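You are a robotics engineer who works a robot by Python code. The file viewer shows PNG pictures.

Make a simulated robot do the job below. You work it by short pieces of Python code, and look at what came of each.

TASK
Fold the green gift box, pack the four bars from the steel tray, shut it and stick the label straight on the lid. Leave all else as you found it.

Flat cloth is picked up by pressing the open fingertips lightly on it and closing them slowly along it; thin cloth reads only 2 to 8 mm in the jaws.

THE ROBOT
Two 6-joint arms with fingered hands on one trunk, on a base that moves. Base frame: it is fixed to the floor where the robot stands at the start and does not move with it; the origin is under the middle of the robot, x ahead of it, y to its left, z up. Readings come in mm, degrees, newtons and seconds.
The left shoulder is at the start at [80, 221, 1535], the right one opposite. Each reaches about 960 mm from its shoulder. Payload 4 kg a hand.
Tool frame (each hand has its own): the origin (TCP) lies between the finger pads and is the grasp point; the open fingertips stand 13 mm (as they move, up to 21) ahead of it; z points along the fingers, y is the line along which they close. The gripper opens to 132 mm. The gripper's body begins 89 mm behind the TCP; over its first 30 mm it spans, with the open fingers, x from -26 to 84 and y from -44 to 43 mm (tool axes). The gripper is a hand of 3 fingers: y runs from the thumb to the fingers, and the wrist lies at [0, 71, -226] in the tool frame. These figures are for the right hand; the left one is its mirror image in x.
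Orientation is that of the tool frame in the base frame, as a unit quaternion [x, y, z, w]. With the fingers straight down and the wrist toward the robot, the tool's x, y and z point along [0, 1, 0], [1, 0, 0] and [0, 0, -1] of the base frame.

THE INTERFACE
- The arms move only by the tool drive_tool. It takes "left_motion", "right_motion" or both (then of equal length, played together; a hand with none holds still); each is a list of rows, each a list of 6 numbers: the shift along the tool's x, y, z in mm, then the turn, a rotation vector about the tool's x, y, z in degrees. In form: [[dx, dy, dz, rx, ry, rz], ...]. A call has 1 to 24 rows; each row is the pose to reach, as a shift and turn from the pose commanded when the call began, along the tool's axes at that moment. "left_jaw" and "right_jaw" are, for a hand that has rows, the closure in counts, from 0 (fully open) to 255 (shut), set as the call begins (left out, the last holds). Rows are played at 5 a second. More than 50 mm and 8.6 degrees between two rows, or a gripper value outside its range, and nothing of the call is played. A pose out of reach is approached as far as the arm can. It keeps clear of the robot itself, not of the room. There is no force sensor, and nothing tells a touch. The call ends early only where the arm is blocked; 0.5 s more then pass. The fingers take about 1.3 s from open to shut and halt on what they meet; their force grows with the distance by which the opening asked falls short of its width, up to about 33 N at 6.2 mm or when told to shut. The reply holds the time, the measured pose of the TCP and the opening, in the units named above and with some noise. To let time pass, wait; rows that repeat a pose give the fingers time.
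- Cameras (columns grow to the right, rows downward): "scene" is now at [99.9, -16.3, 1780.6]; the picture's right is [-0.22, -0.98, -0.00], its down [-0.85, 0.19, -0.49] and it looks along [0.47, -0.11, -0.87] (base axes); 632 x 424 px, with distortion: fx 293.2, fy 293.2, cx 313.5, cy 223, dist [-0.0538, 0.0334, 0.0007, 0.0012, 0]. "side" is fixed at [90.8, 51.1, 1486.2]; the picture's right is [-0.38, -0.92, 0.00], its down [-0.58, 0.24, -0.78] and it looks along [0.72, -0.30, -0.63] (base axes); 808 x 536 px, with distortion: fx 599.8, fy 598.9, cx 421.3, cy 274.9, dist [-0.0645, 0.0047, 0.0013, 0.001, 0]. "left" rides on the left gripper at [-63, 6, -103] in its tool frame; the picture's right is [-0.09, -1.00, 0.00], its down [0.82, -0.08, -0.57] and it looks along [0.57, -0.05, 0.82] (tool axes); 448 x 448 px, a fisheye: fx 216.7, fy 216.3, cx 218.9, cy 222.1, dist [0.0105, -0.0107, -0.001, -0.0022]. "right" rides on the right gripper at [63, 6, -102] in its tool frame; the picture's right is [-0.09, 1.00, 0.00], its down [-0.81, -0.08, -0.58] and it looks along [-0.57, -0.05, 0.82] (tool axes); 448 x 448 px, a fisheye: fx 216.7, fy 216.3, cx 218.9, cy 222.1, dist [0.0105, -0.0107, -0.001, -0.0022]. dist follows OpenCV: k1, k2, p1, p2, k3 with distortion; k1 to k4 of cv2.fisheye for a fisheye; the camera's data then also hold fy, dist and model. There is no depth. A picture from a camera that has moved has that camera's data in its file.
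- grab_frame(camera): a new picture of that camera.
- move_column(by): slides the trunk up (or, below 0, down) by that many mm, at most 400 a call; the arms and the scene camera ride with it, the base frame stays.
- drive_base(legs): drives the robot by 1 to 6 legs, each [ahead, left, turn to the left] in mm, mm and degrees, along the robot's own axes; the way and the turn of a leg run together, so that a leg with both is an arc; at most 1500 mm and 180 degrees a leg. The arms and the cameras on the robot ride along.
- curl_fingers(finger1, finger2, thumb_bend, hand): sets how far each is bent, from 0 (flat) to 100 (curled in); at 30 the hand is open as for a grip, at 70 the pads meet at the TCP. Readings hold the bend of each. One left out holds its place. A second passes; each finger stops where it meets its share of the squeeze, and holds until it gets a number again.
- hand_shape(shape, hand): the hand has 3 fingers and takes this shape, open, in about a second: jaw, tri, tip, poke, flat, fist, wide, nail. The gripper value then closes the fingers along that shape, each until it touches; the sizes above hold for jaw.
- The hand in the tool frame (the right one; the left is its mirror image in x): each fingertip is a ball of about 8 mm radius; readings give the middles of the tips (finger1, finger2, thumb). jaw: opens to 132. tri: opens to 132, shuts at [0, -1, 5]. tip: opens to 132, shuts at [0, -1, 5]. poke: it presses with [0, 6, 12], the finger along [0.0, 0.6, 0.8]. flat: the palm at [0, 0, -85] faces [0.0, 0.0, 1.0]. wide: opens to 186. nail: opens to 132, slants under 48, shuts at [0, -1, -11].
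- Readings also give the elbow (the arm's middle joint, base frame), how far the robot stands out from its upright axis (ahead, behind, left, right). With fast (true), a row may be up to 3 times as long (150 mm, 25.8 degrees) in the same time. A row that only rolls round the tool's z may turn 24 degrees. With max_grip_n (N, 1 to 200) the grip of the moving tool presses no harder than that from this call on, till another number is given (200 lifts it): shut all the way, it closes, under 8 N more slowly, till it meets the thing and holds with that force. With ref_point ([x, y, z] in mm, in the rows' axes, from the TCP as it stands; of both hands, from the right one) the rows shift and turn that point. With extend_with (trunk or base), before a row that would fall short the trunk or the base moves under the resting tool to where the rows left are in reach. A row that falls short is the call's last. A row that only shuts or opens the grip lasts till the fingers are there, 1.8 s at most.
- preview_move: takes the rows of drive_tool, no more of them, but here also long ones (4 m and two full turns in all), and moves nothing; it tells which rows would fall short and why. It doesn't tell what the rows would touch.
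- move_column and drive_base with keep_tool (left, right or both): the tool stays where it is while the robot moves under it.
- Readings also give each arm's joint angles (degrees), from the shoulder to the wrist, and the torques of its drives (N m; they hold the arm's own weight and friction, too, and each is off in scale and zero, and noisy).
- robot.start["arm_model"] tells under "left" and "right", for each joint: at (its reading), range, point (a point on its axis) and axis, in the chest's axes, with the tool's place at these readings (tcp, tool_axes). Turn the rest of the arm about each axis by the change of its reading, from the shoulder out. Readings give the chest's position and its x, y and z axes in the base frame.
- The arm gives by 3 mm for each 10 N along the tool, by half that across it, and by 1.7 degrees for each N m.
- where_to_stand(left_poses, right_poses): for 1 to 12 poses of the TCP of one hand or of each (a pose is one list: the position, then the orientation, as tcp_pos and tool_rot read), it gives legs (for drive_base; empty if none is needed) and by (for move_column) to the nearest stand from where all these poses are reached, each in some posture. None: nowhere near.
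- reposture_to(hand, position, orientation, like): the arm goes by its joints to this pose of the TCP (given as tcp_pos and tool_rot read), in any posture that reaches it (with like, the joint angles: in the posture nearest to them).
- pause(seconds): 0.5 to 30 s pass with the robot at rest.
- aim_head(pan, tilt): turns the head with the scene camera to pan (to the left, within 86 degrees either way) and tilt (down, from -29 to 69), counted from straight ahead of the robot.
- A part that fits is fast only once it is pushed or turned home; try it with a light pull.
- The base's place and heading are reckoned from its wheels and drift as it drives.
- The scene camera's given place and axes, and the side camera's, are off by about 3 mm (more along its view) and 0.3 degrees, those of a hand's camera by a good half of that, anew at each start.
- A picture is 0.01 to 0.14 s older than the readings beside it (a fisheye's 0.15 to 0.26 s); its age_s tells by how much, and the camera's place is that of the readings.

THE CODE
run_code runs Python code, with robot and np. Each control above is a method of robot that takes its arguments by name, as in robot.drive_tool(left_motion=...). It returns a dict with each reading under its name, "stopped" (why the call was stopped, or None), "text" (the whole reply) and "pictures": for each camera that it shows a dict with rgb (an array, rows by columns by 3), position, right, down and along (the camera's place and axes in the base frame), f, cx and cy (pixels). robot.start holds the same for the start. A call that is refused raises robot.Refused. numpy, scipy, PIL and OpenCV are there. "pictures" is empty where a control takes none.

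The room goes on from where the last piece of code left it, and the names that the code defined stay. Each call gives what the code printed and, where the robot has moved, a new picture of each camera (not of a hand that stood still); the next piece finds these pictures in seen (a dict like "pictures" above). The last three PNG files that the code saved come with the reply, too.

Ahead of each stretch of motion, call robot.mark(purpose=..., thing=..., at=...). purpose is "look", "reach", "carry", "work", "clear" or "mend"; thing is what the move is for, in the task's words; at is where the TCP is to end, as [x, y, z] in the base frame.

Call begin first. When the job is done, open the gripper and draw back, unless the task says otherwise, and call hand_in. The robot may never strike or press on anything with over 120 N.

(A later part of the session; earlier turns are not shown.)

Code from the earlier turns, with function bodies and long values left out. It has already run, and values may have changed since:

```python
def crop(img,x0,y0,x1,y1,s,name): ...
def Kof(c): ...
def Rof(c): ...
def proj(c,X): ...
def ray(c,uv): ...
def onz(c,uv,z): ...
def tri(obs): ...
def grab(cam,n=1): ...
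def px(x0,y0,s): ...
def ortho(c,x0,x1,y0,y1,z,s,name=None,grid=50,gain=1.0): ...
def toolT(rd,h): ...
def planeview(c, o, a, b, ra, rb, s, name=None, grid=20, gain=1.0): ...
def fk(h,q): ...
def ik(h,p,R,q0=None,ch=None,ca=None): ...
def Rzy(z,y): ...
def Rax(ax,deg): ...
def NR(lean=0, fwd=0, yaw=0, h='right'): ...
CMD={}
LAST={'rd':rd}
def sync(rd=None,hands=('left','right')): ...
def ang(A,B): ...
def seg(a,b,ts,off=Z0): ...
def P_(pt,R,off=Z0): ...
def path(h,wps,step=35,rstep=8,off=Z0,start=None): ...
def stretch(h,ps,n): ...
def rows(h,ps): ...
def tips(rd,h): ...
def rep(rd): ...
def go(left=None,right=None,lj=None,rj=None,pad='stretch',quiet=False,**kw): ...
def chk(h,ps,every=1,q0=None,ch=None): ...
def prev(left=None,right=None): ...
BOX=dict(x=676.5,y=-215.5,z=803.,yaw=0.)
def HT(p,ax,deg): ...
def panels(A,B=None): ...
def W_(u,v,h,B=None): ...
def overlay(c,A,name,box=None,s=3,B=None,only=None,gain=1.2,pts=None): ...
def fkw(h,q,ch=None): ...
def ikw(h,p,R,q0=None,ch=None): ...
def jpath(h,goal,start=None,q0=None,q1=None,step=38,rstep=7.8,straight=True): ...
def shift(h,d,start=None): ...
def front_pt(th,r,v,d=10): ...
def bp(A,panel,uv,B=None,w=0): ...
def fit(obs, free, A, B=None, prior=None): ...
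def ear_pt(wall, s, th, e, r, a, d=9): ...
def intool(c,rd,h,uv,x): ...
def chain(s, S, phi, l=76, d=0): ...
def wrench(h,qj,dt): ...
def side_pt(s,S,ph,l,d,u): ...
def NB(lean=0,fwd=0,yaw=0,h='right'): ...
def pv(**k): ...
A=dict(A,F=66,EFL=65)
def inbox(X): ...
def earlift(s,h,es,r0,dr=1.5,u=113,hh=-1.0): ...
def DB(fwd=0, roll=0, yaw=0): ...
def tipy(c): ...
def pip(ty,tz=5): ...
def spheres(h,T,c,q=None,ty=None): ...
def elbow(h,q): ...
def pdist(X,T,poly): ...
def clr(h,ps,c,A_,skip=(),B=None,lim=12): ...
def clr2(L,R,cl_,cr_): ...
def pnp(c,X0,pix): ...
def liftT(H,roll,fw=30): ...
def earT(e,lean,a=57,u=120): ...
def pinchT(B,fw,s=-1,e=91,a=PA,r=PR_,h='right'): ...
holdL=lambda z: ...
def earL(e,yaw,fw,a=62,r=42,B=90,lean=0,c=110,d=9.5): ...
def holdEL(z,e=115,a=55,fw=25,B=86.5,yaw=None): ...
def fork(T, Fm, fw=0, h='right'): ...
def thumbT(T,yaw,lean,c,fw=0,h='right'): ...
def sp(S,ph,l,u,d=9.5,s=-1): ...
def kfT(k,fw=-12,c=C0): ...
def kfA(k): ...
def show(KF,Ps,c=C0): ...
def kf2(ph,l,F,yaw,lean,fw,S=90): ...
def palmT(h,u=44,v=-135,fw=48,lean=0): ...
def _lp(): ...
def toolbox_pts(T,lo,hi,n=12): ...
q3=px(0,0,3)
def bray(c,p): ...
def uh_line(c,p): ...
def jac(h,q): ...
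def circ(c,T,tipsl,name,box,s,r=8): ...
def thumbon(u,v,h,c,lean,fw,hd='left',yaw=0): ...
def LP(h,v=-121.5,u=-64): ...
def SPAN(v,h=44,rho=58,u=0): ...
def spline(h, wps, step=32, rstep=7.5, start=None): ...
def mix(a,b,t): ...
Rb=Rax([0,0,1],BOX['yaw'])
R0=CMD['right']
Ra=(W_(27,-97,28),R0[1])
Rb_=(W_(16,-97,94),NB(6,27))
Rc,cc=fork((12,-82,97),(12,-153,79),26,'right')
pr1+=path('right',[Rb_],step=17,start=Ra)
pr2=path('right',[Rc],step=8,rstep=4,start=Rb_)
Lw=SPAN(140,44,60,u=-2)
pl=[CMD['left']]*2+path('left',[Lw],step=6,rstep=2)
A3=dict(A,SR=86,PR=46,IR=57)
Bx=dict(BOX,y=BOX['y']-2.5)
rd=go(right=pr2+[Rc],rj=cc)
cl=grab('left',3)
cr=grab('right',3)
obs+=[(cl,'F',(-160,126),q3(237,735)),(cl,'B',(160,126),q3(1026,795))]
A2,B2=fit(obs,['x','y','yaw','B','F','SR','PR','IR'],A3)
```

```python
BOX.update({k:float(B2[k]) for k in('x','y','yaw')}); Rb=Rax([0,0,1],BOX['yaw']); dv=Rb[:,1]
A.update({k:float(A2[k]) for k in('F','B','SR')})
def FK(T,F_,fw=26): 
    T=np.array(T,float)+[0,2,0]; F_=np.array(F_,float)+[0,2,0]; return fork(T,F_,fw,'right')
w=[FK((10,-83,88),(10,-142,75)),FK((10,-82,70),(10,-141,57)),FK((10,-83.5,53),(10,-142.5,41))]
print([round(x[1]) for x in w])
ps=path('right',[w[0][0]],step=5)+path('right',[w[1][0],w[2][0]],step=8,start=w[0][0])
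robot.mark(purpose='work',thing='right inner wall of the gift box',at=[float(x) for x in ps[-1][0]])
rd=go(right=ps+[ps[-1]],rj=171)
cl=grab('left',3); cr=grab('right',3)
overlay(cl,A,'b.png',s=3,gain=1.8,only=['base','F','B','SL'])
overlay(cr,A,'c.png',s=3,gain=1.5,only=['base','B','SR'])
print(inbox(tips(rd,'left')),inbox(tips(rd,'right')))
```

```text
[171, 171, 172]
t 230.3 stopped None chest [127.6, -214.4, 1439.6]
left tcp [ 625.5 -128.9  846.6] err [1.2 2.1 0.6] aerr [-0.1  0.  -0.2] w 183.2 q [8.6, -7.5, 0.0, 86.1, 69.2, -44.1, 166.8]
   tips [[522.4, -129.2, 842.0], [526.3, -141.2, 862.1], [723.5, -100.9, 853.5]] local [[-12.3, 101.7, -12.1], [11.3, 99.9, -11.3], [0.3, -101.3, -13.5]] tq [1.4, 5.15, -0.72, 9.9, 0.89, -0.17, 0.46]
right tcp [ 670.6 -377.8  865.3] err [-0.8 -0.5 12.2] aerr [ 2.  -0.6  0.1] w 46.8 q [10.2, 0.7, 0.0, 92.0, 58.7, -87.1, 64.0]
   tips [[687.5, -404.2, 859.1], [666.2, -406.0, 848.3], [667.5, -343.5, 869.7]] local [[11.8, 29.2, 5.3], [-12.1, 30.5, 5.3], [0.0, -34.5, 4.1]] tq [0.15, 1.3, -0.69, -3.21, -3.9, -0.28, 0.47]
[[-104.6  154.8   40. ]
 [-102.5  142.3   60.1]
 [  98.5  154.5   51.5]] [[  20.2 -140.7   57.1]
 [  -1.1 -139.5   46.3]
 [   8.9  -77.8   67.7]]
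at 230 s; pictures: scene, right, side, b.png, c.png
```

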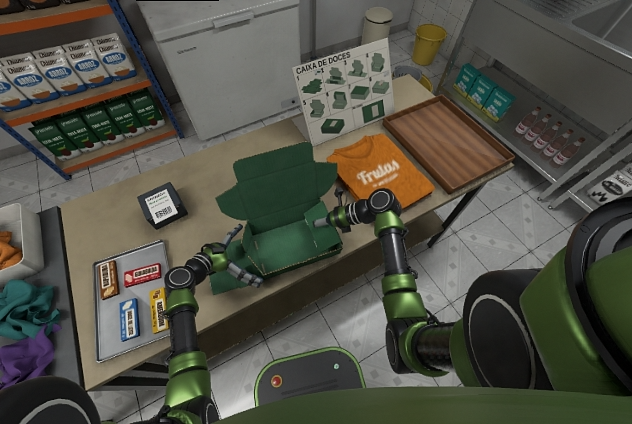

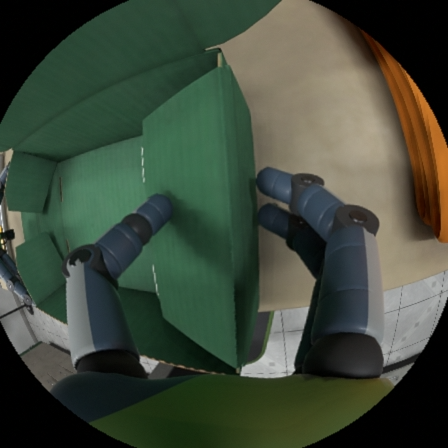

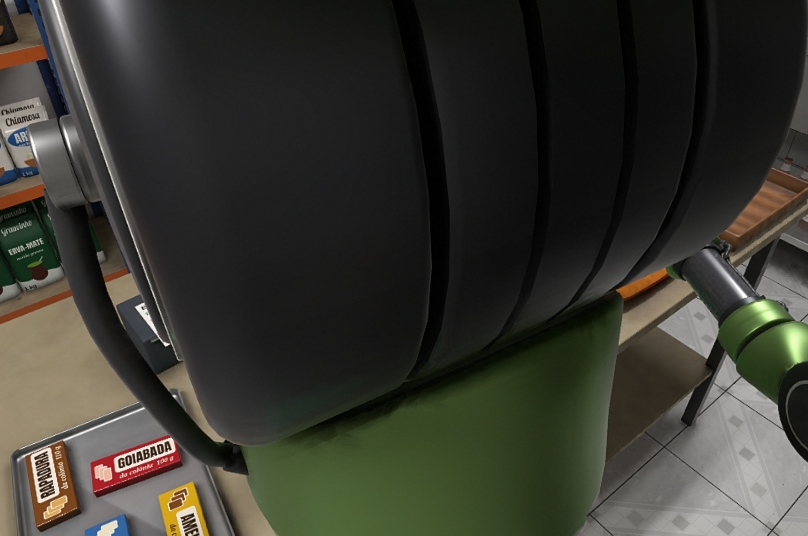

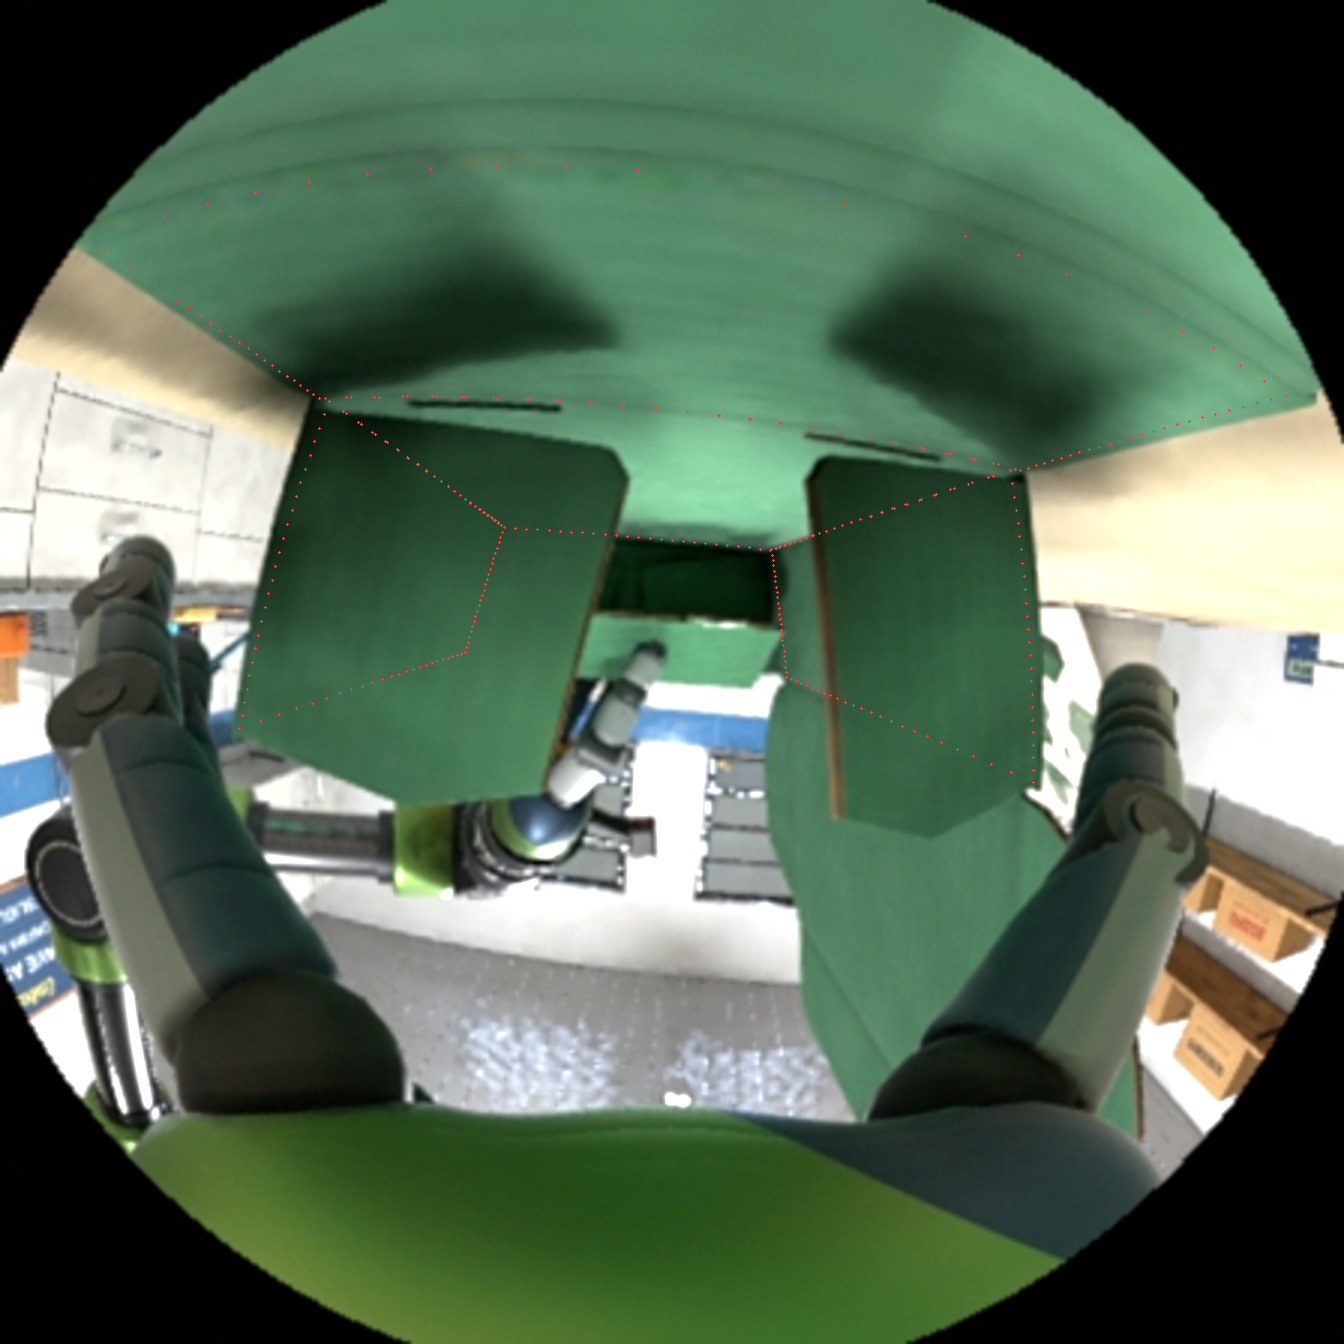

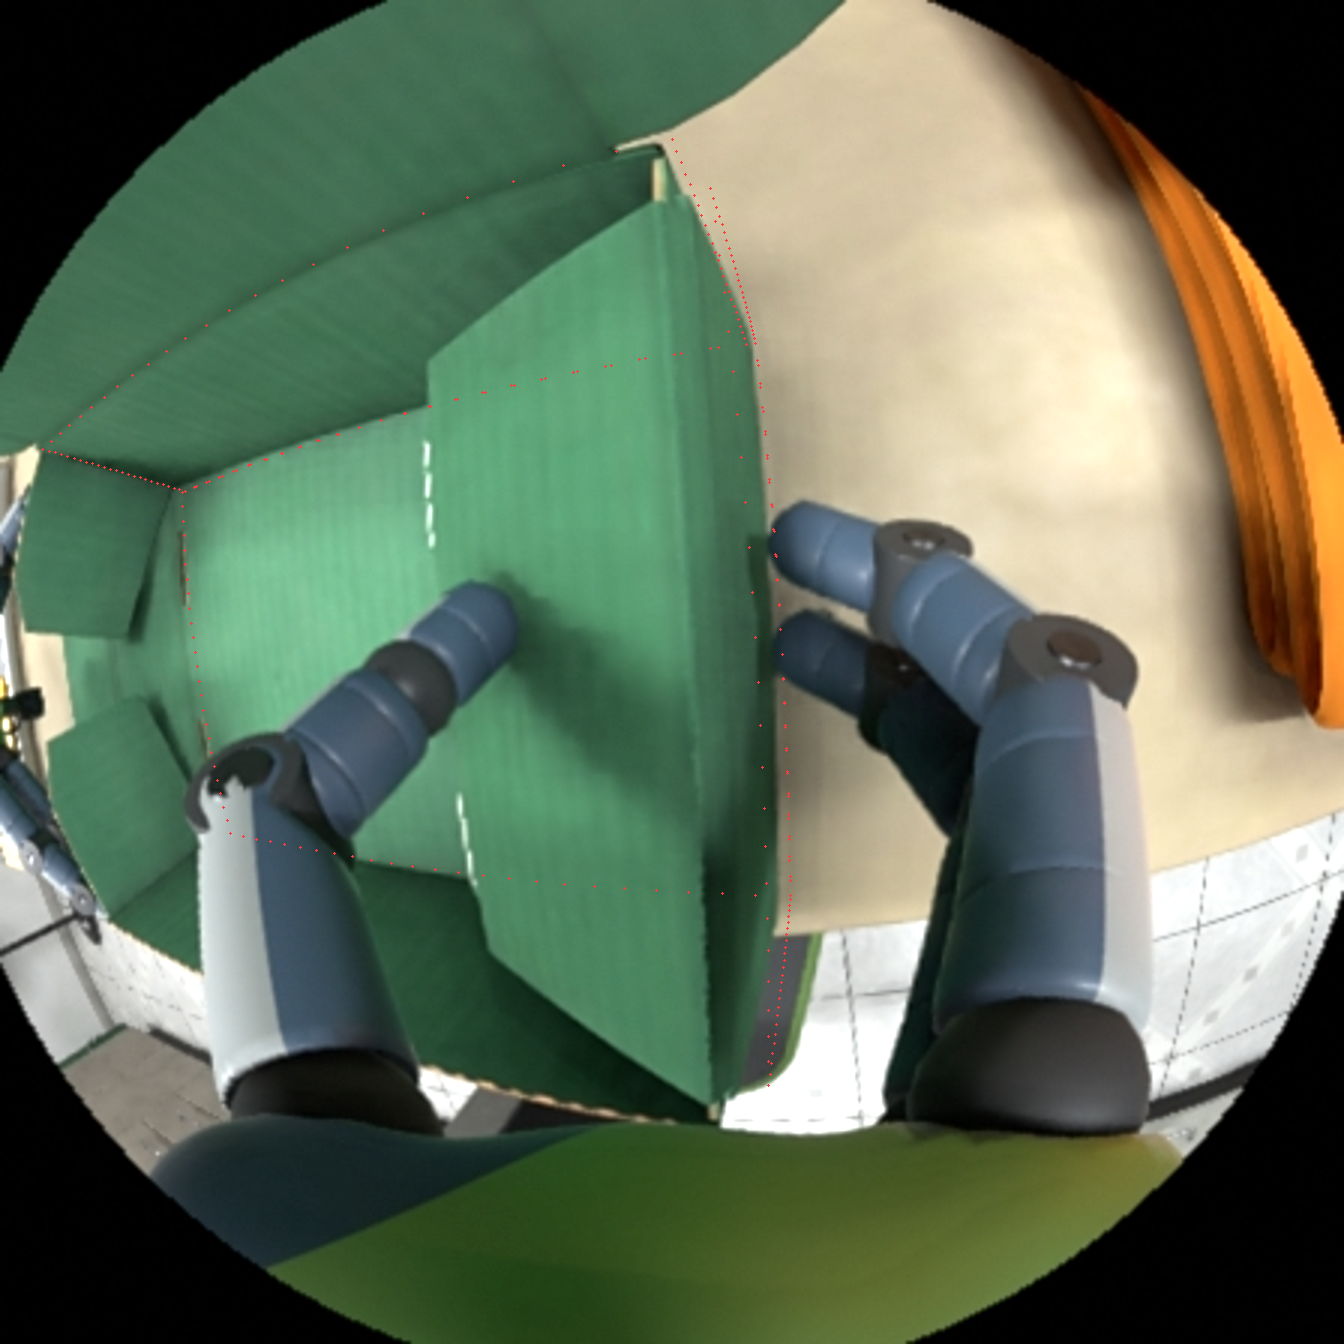

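```python
print(LAST['rd']['left_bend'])
c0=W_(0.5,3,0); BOX.update(x=float(c0[0]),y=float(c0[1]))
Ru=FK((10,-82,80),(10,-139.5,65))[0]
pr=path('right',[Ru],step=7)
La=SPAN(130,29,60,u=-2)
pl=path('left',[La],step=7,rstep=2)
chk('left',pl)
robot.mark(purpose='reach',thing='front and back walls of the gift box',at=[float(x) for x in SPAN(107,29,60)[0]])
rd=go(left=pl,right=pr)
cl=grab('left',3); cr=grab('right',3)
overlay(cl,A,'b.png',s=3,gain=1.8,only=['base','F','B','SL'])
overlay(cr,A,'c.png',s=3,gain=1.5,only=['base','B','SR'])
print(inbox(tips(rd,'left')),inbox(tips(rd,'right')),inbox(cl['position']))
```

```text
[3.0, 4.0, 22.0]
left 3 rows; worst 0.0 qmin [  7.5  -6.4   0.   81.   69.8 -43.4 163.1] qmax [  7.9  -5.1   0.   84.1  71.7 -43.4 165.8] end [  7.5  -5.1   0.   81.   71.7 -43.4 163.1]
t 231.7 stopped None chest [130.6, -215.8, 1439.5]
left tcp [ 629.6 -134.7  829.4] err [ 2.   1.5 -1.6] aerr [ 0.3  0.1 -0.1] w 183.2 q [7.8, -5.7, 0.0, 81.8, 71.5, -43.7, 163.0]
   tips [[526.6, -132.3, 825.1], [530.1, -144.6, 845.0], [728.3, -109.2, 836.3]] local [[-12.3, 101.7, -12.1], [11.3, 99.9, -11.3], [0.3, -101.3, -13.5]] tq [1.05, 6.28, -0.68, 8.98, 0.85, -0.13, 0.4]
right tcp [ 671.  -374.9  878.9] err [-0.2 -2.6  0.4] aerr [ 0.  -0.   0.2] w 39.8 q [10.3, 0.6, 0.0, 94.3, 59.5, -88.9, 66.9]
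   tips [[688.0, -402.4, 871.9], [666.4, -402.8, 861.4], [669.4, -349.2, 882.5]] local [[11.9, 30.5, 5.0], [-12.1, 30.5, 5.3], [0.6, -25.7, 3.6]] tq [-1.21, 10.76, -0.32, 6.22, 0.82, 0.02, -0.15]
[[-101.5  148.1   23.1]
 [ -99.7  135.5   43. ]
 [ 101.5  142.6   34.3]] [[  20.4 -142.    69.9]
 [  -1.  -139.4   59.4]
 [   9.5  -86.8   80.5]] [[ -5.6 251.5  25.3]]
at 232 s; pictures: scene, right, left, side, b.png, c.png
```

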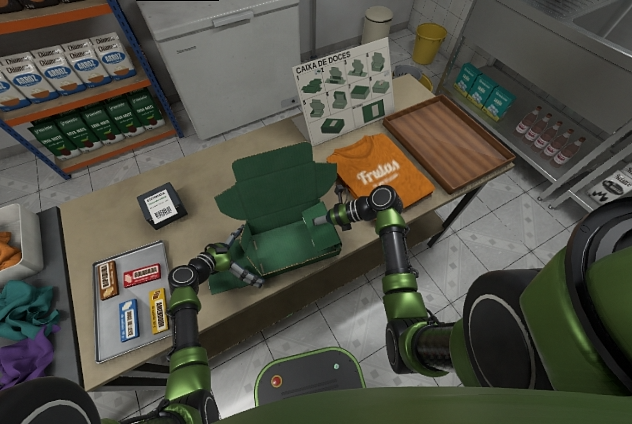

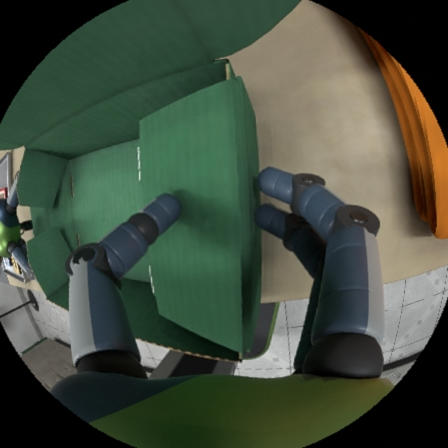

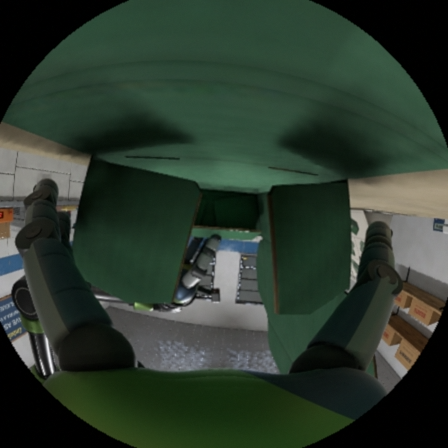

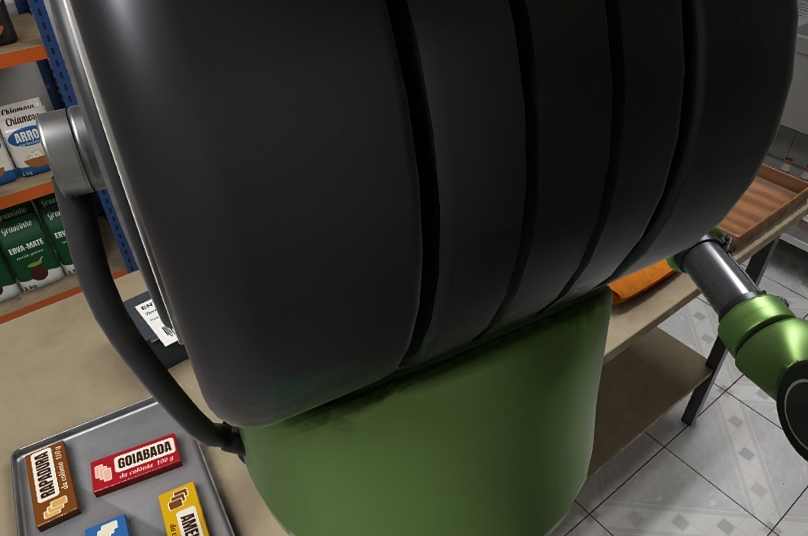

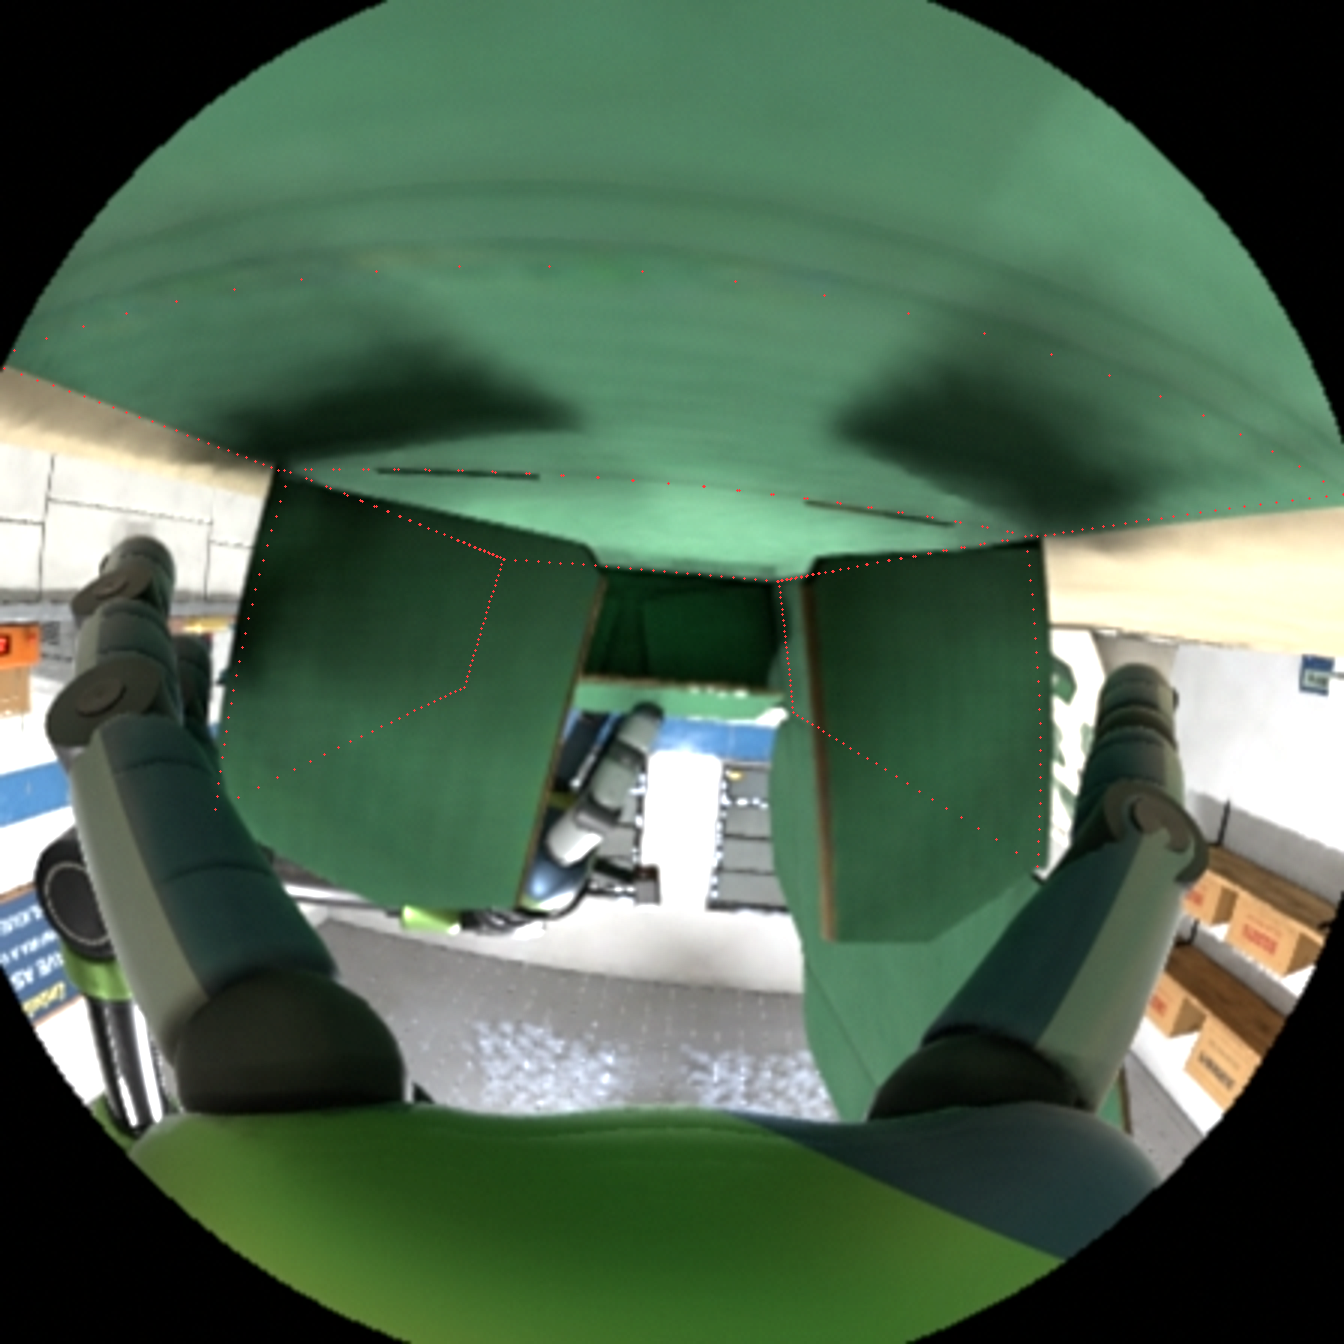

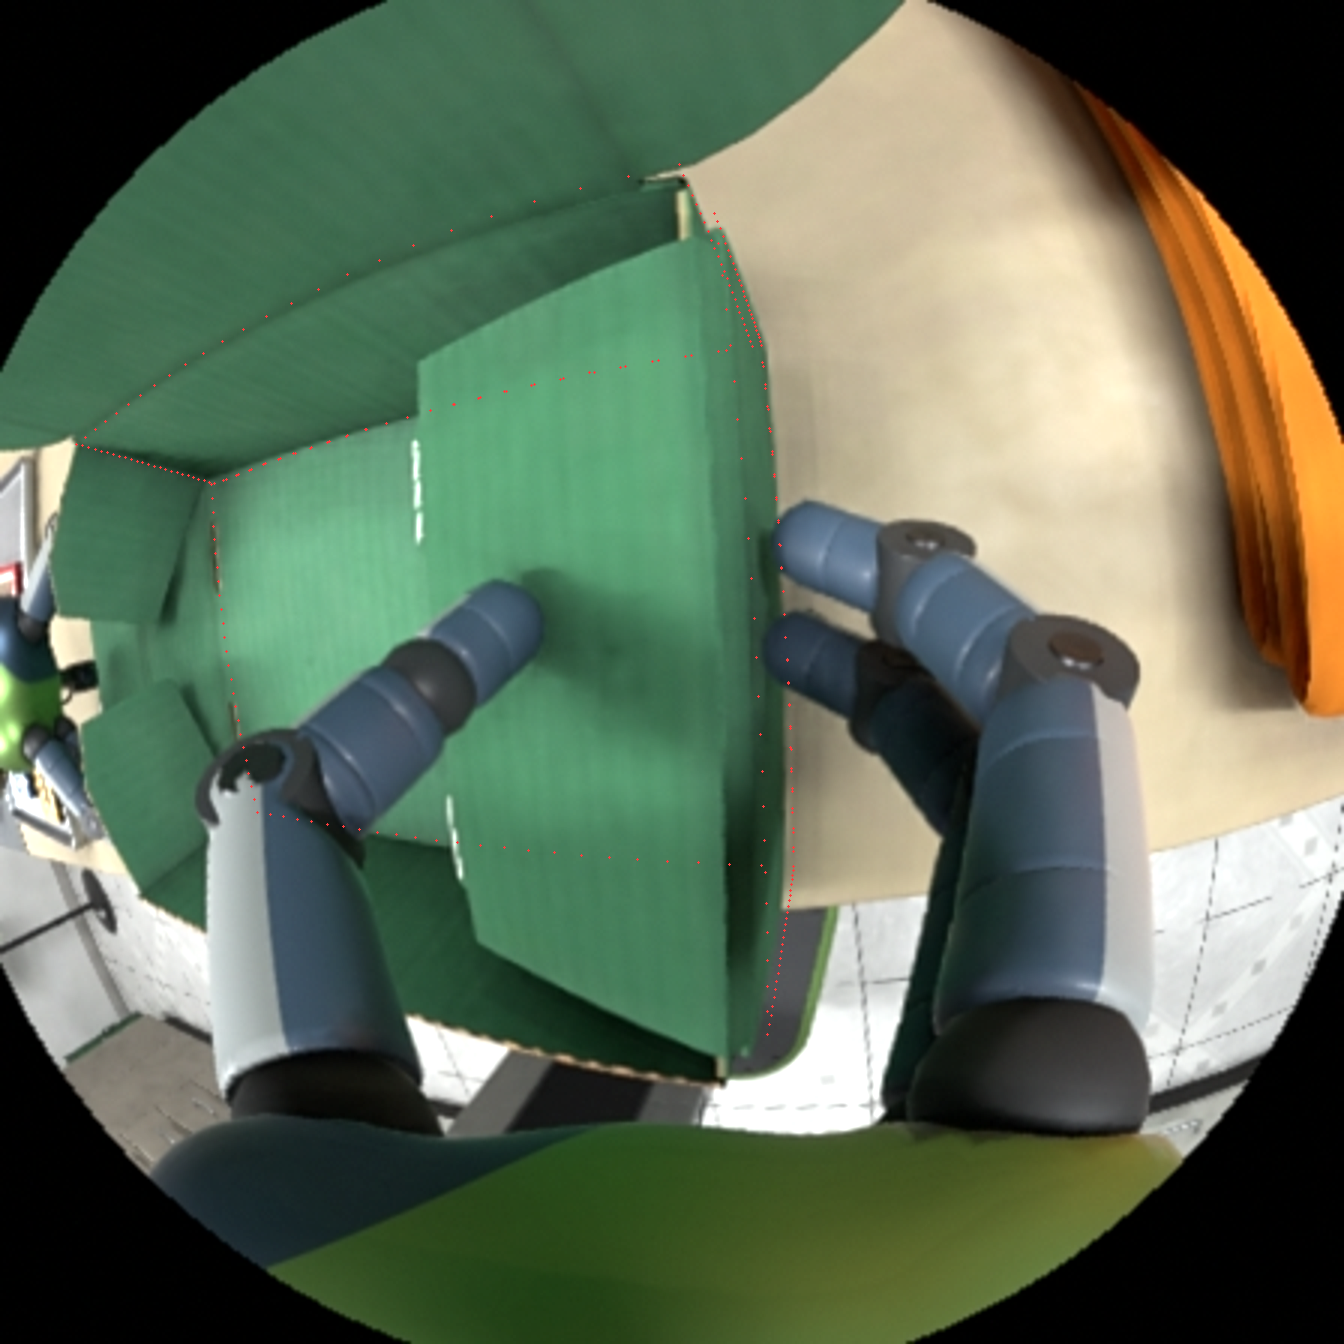

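```python
def SP2(v,u=-3.8,h=30,yaw=-1.5): return (W_(u,v,h),Rax([0,0,1],yaw)@DB(0,-60,0)@Rax([0,0,1],180))
T1=SP2(109.5)
print(inbox(T1[0]+np.array([[-12.3,101.7,-12.1],[11.3,99.9,-11.3],[.3,-101.3,-13.5]])@T1[1].T+[2,1.5,-1]))
robot.mark(purpose='work',thing='front and back walls of the gift box',at=[float(x) for x in T1[0]])
go(left=path('left',[SP2(120)],step=10)+path('left',[T1],step=5.5,start=SP2(120)),quiet=True)
rd=go(left=[T1]*3+[SP2(110.5),SP2(111.5),SP2(112.5),SP2(112.5)],lj=36)
cl=grab('left',3); cr=grab('right',3)
overlay(cl,dict(A,F=90,B=90),'b.png',s=3,gain=1.8,only=['base','F','B','SL'])
overlay(cr,dict(A,F=90,B=90),'c.png',s=3,gain=1.5,only=['base','B','SR','F'])
print(inbox(tips(rd,'left')),inbox(tips(rd,'right')))
```

```text
[[-102.8  130.    24.4]
 [-101.4  117.5   44.4]
 [ 100.   119.6   36. ]]
t 235.7 stopped None chest [130.7, -216.0, 1439.6]
left tcp [ 629.6 -152.6  833.1] err [1.3 1.2 1.1] aerr [ 0.1 -0.4  0.1] w 176.1 q [5.2, -5.4, 0.0, 81.8, 71.8, -42.4, 163.2]
   tips [[535.0, -151.5, 826.2], [532.2, -161.5, 848.0], [726.0, -132.3, 839.4]] local [[-11.5, 93.9, -7.3], [12.2, 97.7, -9.9], [0.4, -98.1, -10.6]] tq [0.03, 5.35, -0.66, 8.11, 0.74, -0.62, 0.42]
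right tcp [ 668.6 -375.1  878.1] err [-2.6 -2.8 -0.4] aerr [ 0.  -0.   0.2] w 43.7 q [10.4, 0.7, 0.0, 94.3, 59.4, -89.0, 66.8]
   tips [[686.1, -400.4, 872.1], [664.8, -403.4, 861.2], [666.1, -344.4, 881.6]] local [[12.8, 28.2, 5.0], [-11.2, 30.8, 5.0], [-0.2, -30.6, 4.8]] tq [-2.17, 10.27, -0.42, 6.1, 1.35, -0.15, -0.15]
[[ -95.8  127.9   24.2]
 [-100.   118.4   46. ]
 [  95.9  120.1   37.4]] [[  18.8 -139.8   70.1]
 [  -2.7 -139.7   59.2]
 [   6.9  -81.5   79.6]]
at 236 s; pictures: scene, left, side, b.png, c.png
```

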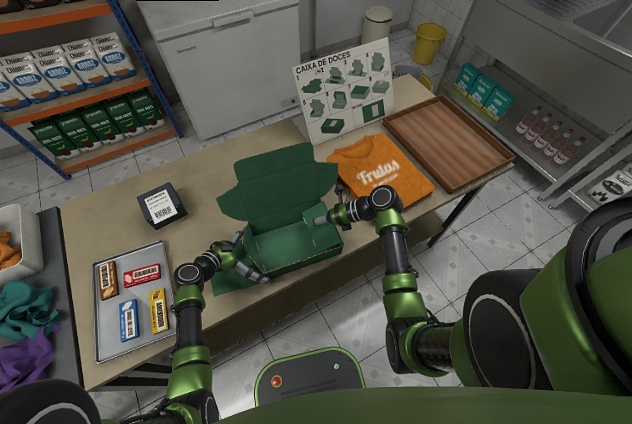

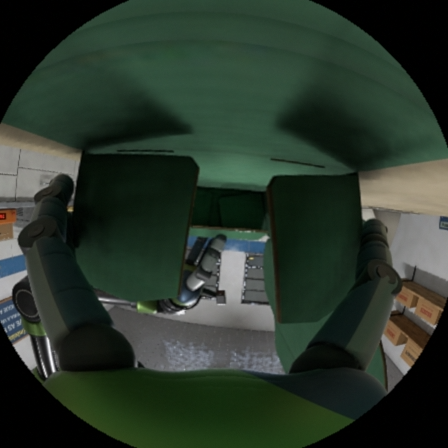

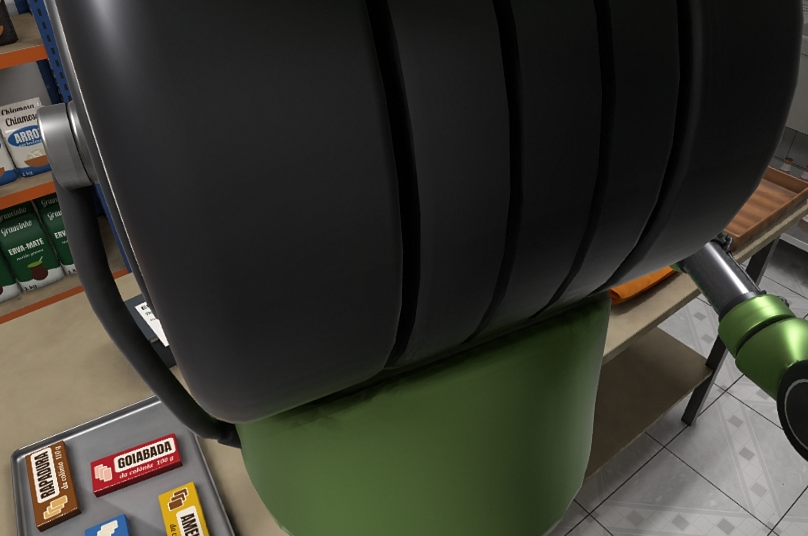

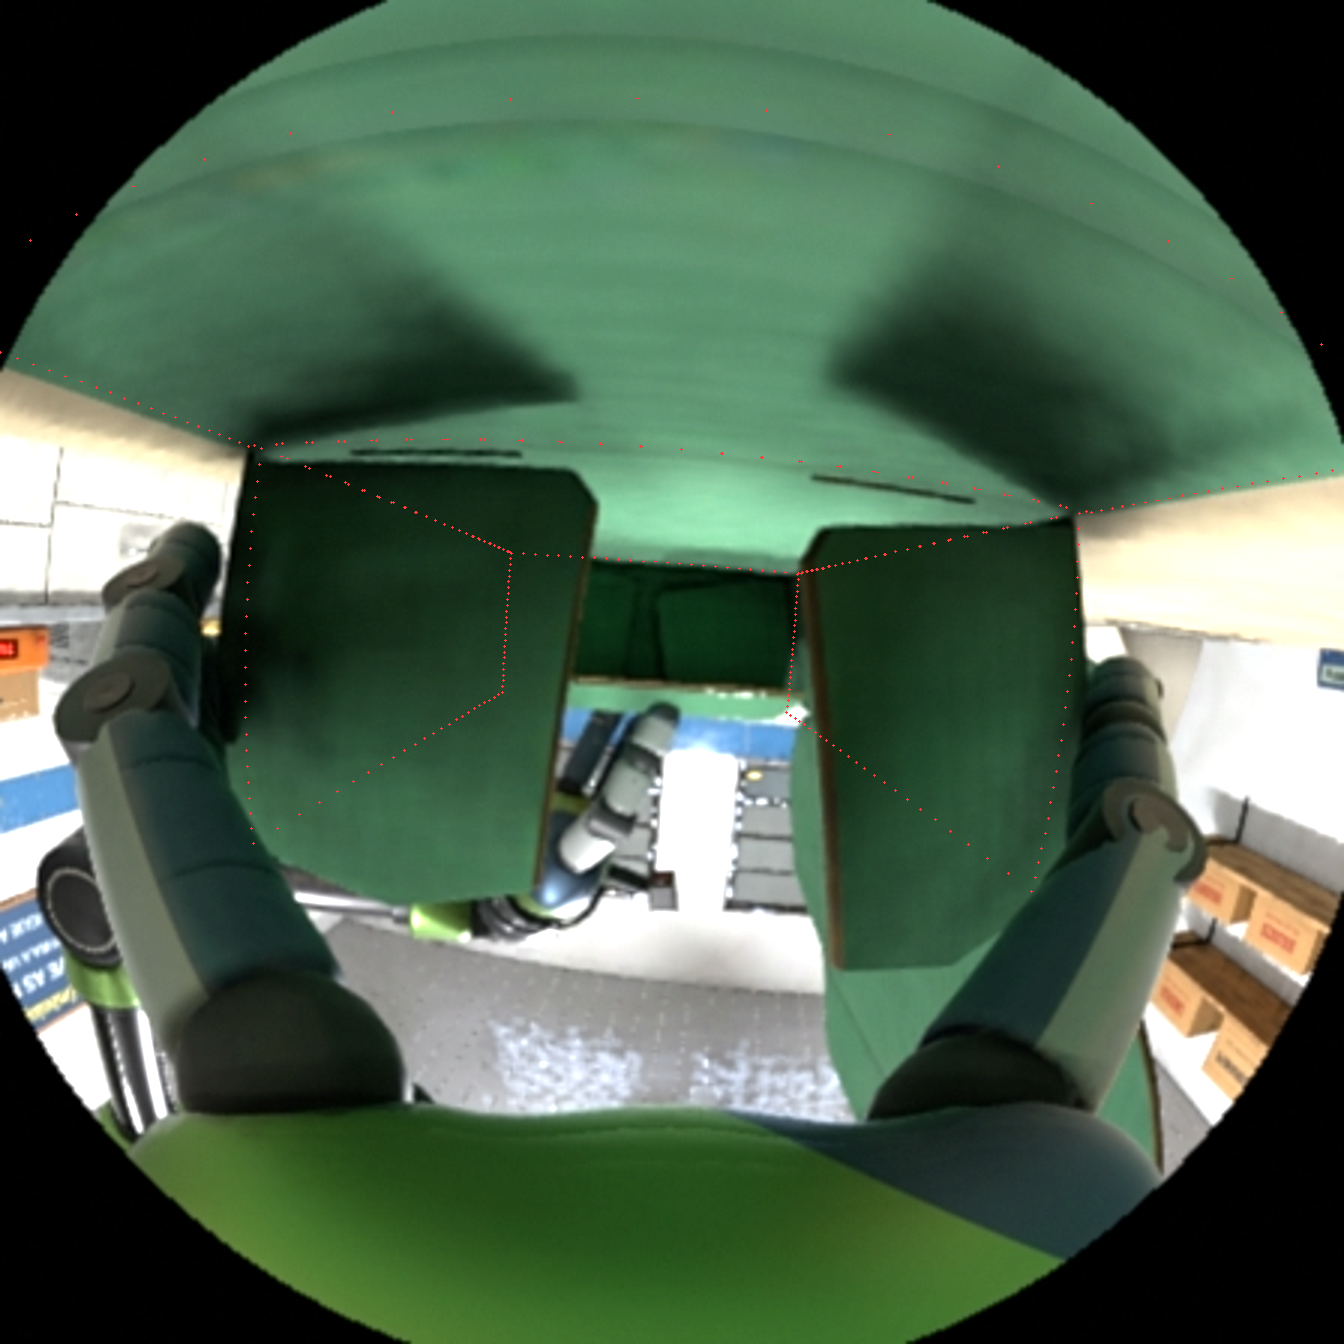

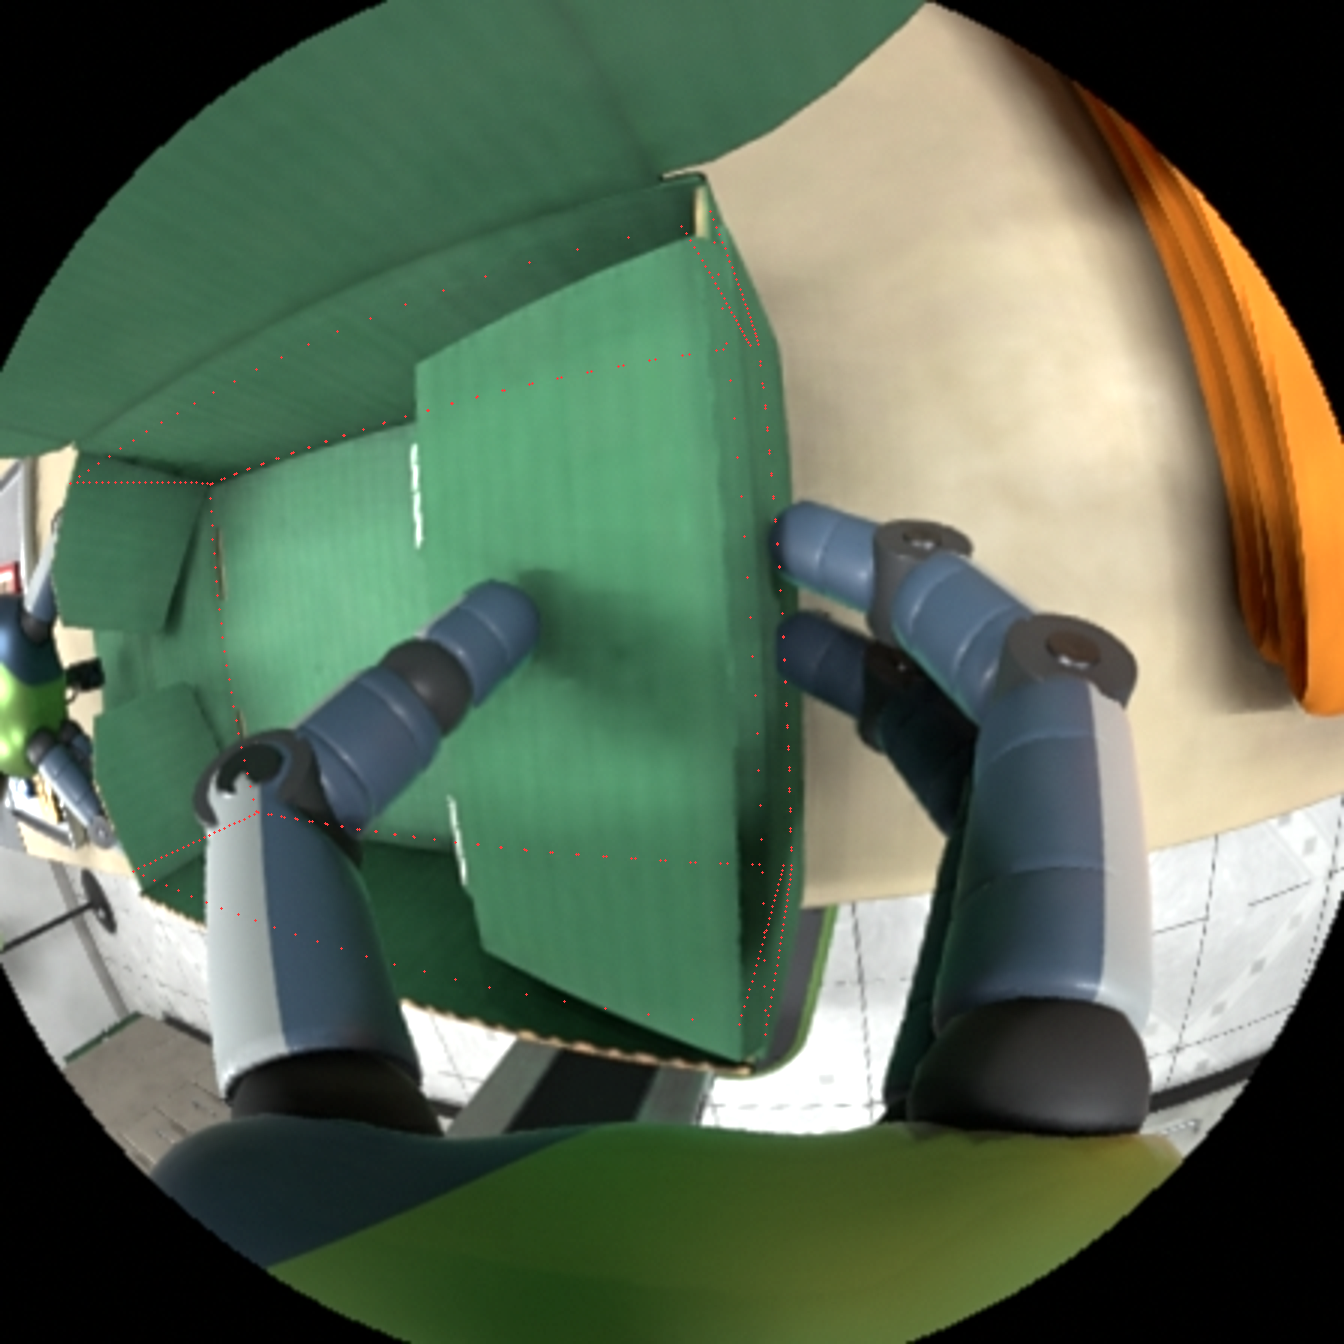

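```python
T1=SP2(106,u=-3)
robot.mark(purpose='work',thing='front and back walls of the gift box',at=[float(x) for x in T1[0]])
go(left=[CMD['left']]+path('left',[T1],step=3.5),lj=0,quiet=True)
print(inbox(tips(LAST['rd'],'left')))
rd=go(left=[T1]*8,lj=48)
cl=grab('left',3); cr=grab('right',3)
overlay(cl,dict(A,F=90,B=90),'b.png',s=3,gain=1.8,only=['base','F','B','SL'])
overlay(cr,dict(A,F=90,B=90),'c.png',s=3,gain=1.5,only=['base','B','SR','F'])
print(inbox(tips(rd,'left')),inbox(tips(rd,'right')))
```

```text
[[ -98.1  125.3   22.4]
 [-103.1  117.4   44.5]
 [ 103.3  117.5   36.2]]
t 239.3 stopped None chest [130.7, -215.9, 1439.6]
left tcp [ 632.5 -157.9  830.3] err [ 2.5  2.3 -1.7] aerr [ 0.1 -0.4 -0. ] w 181.8 q [4.2, -5.1, 0.0, 81.3, 72.0, -41.7, 163.3]
   tips [[538.1, -157.0, 822.9], [530.7, -164.9, 845.9], [732.3, -134.6, 837.6]] local [[-11.6, 93.7, -6.7], [11.9, 101.8, -12.2], [-0.3, -101.9, -13.5]] tq [-0.57, 6.3, -0.68, 9.34, 1.22, -0.36, 0.58]
right tcp [ 671.9 -374.7  879. ] err [ 0.7 -2.4  0.5] aerr [-0.3 -0.1  0.1] w 44.2 q [10.4, 0.7, 0.0, 94.3, 59.4, -89.0, 66.8]
   tips [[689.0, -402.0, 872.6], [667.3, -402.5, 861.3], [669.6, -343.7, 882.9]] local [[12.2, 30.1, 4.8], [-12.2, 30.4, 5.7], [0.2, -31.0, 4.4]] tq [-2.49, 9.5, -0.61, 5.65, 1.5, -0.34, -0.09]
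[[ -93.5  122.    20.9]
 [-102.   115.2   43.9]
 [ 101.9  117.    35.6]] [[  21.5 -141.7   70.6]
 [  -0.  -139.2   59.3]
 [  10.4  -81.3   80.9]]
at 239 s; pictures: scene, left, side, b.png, c.png
```

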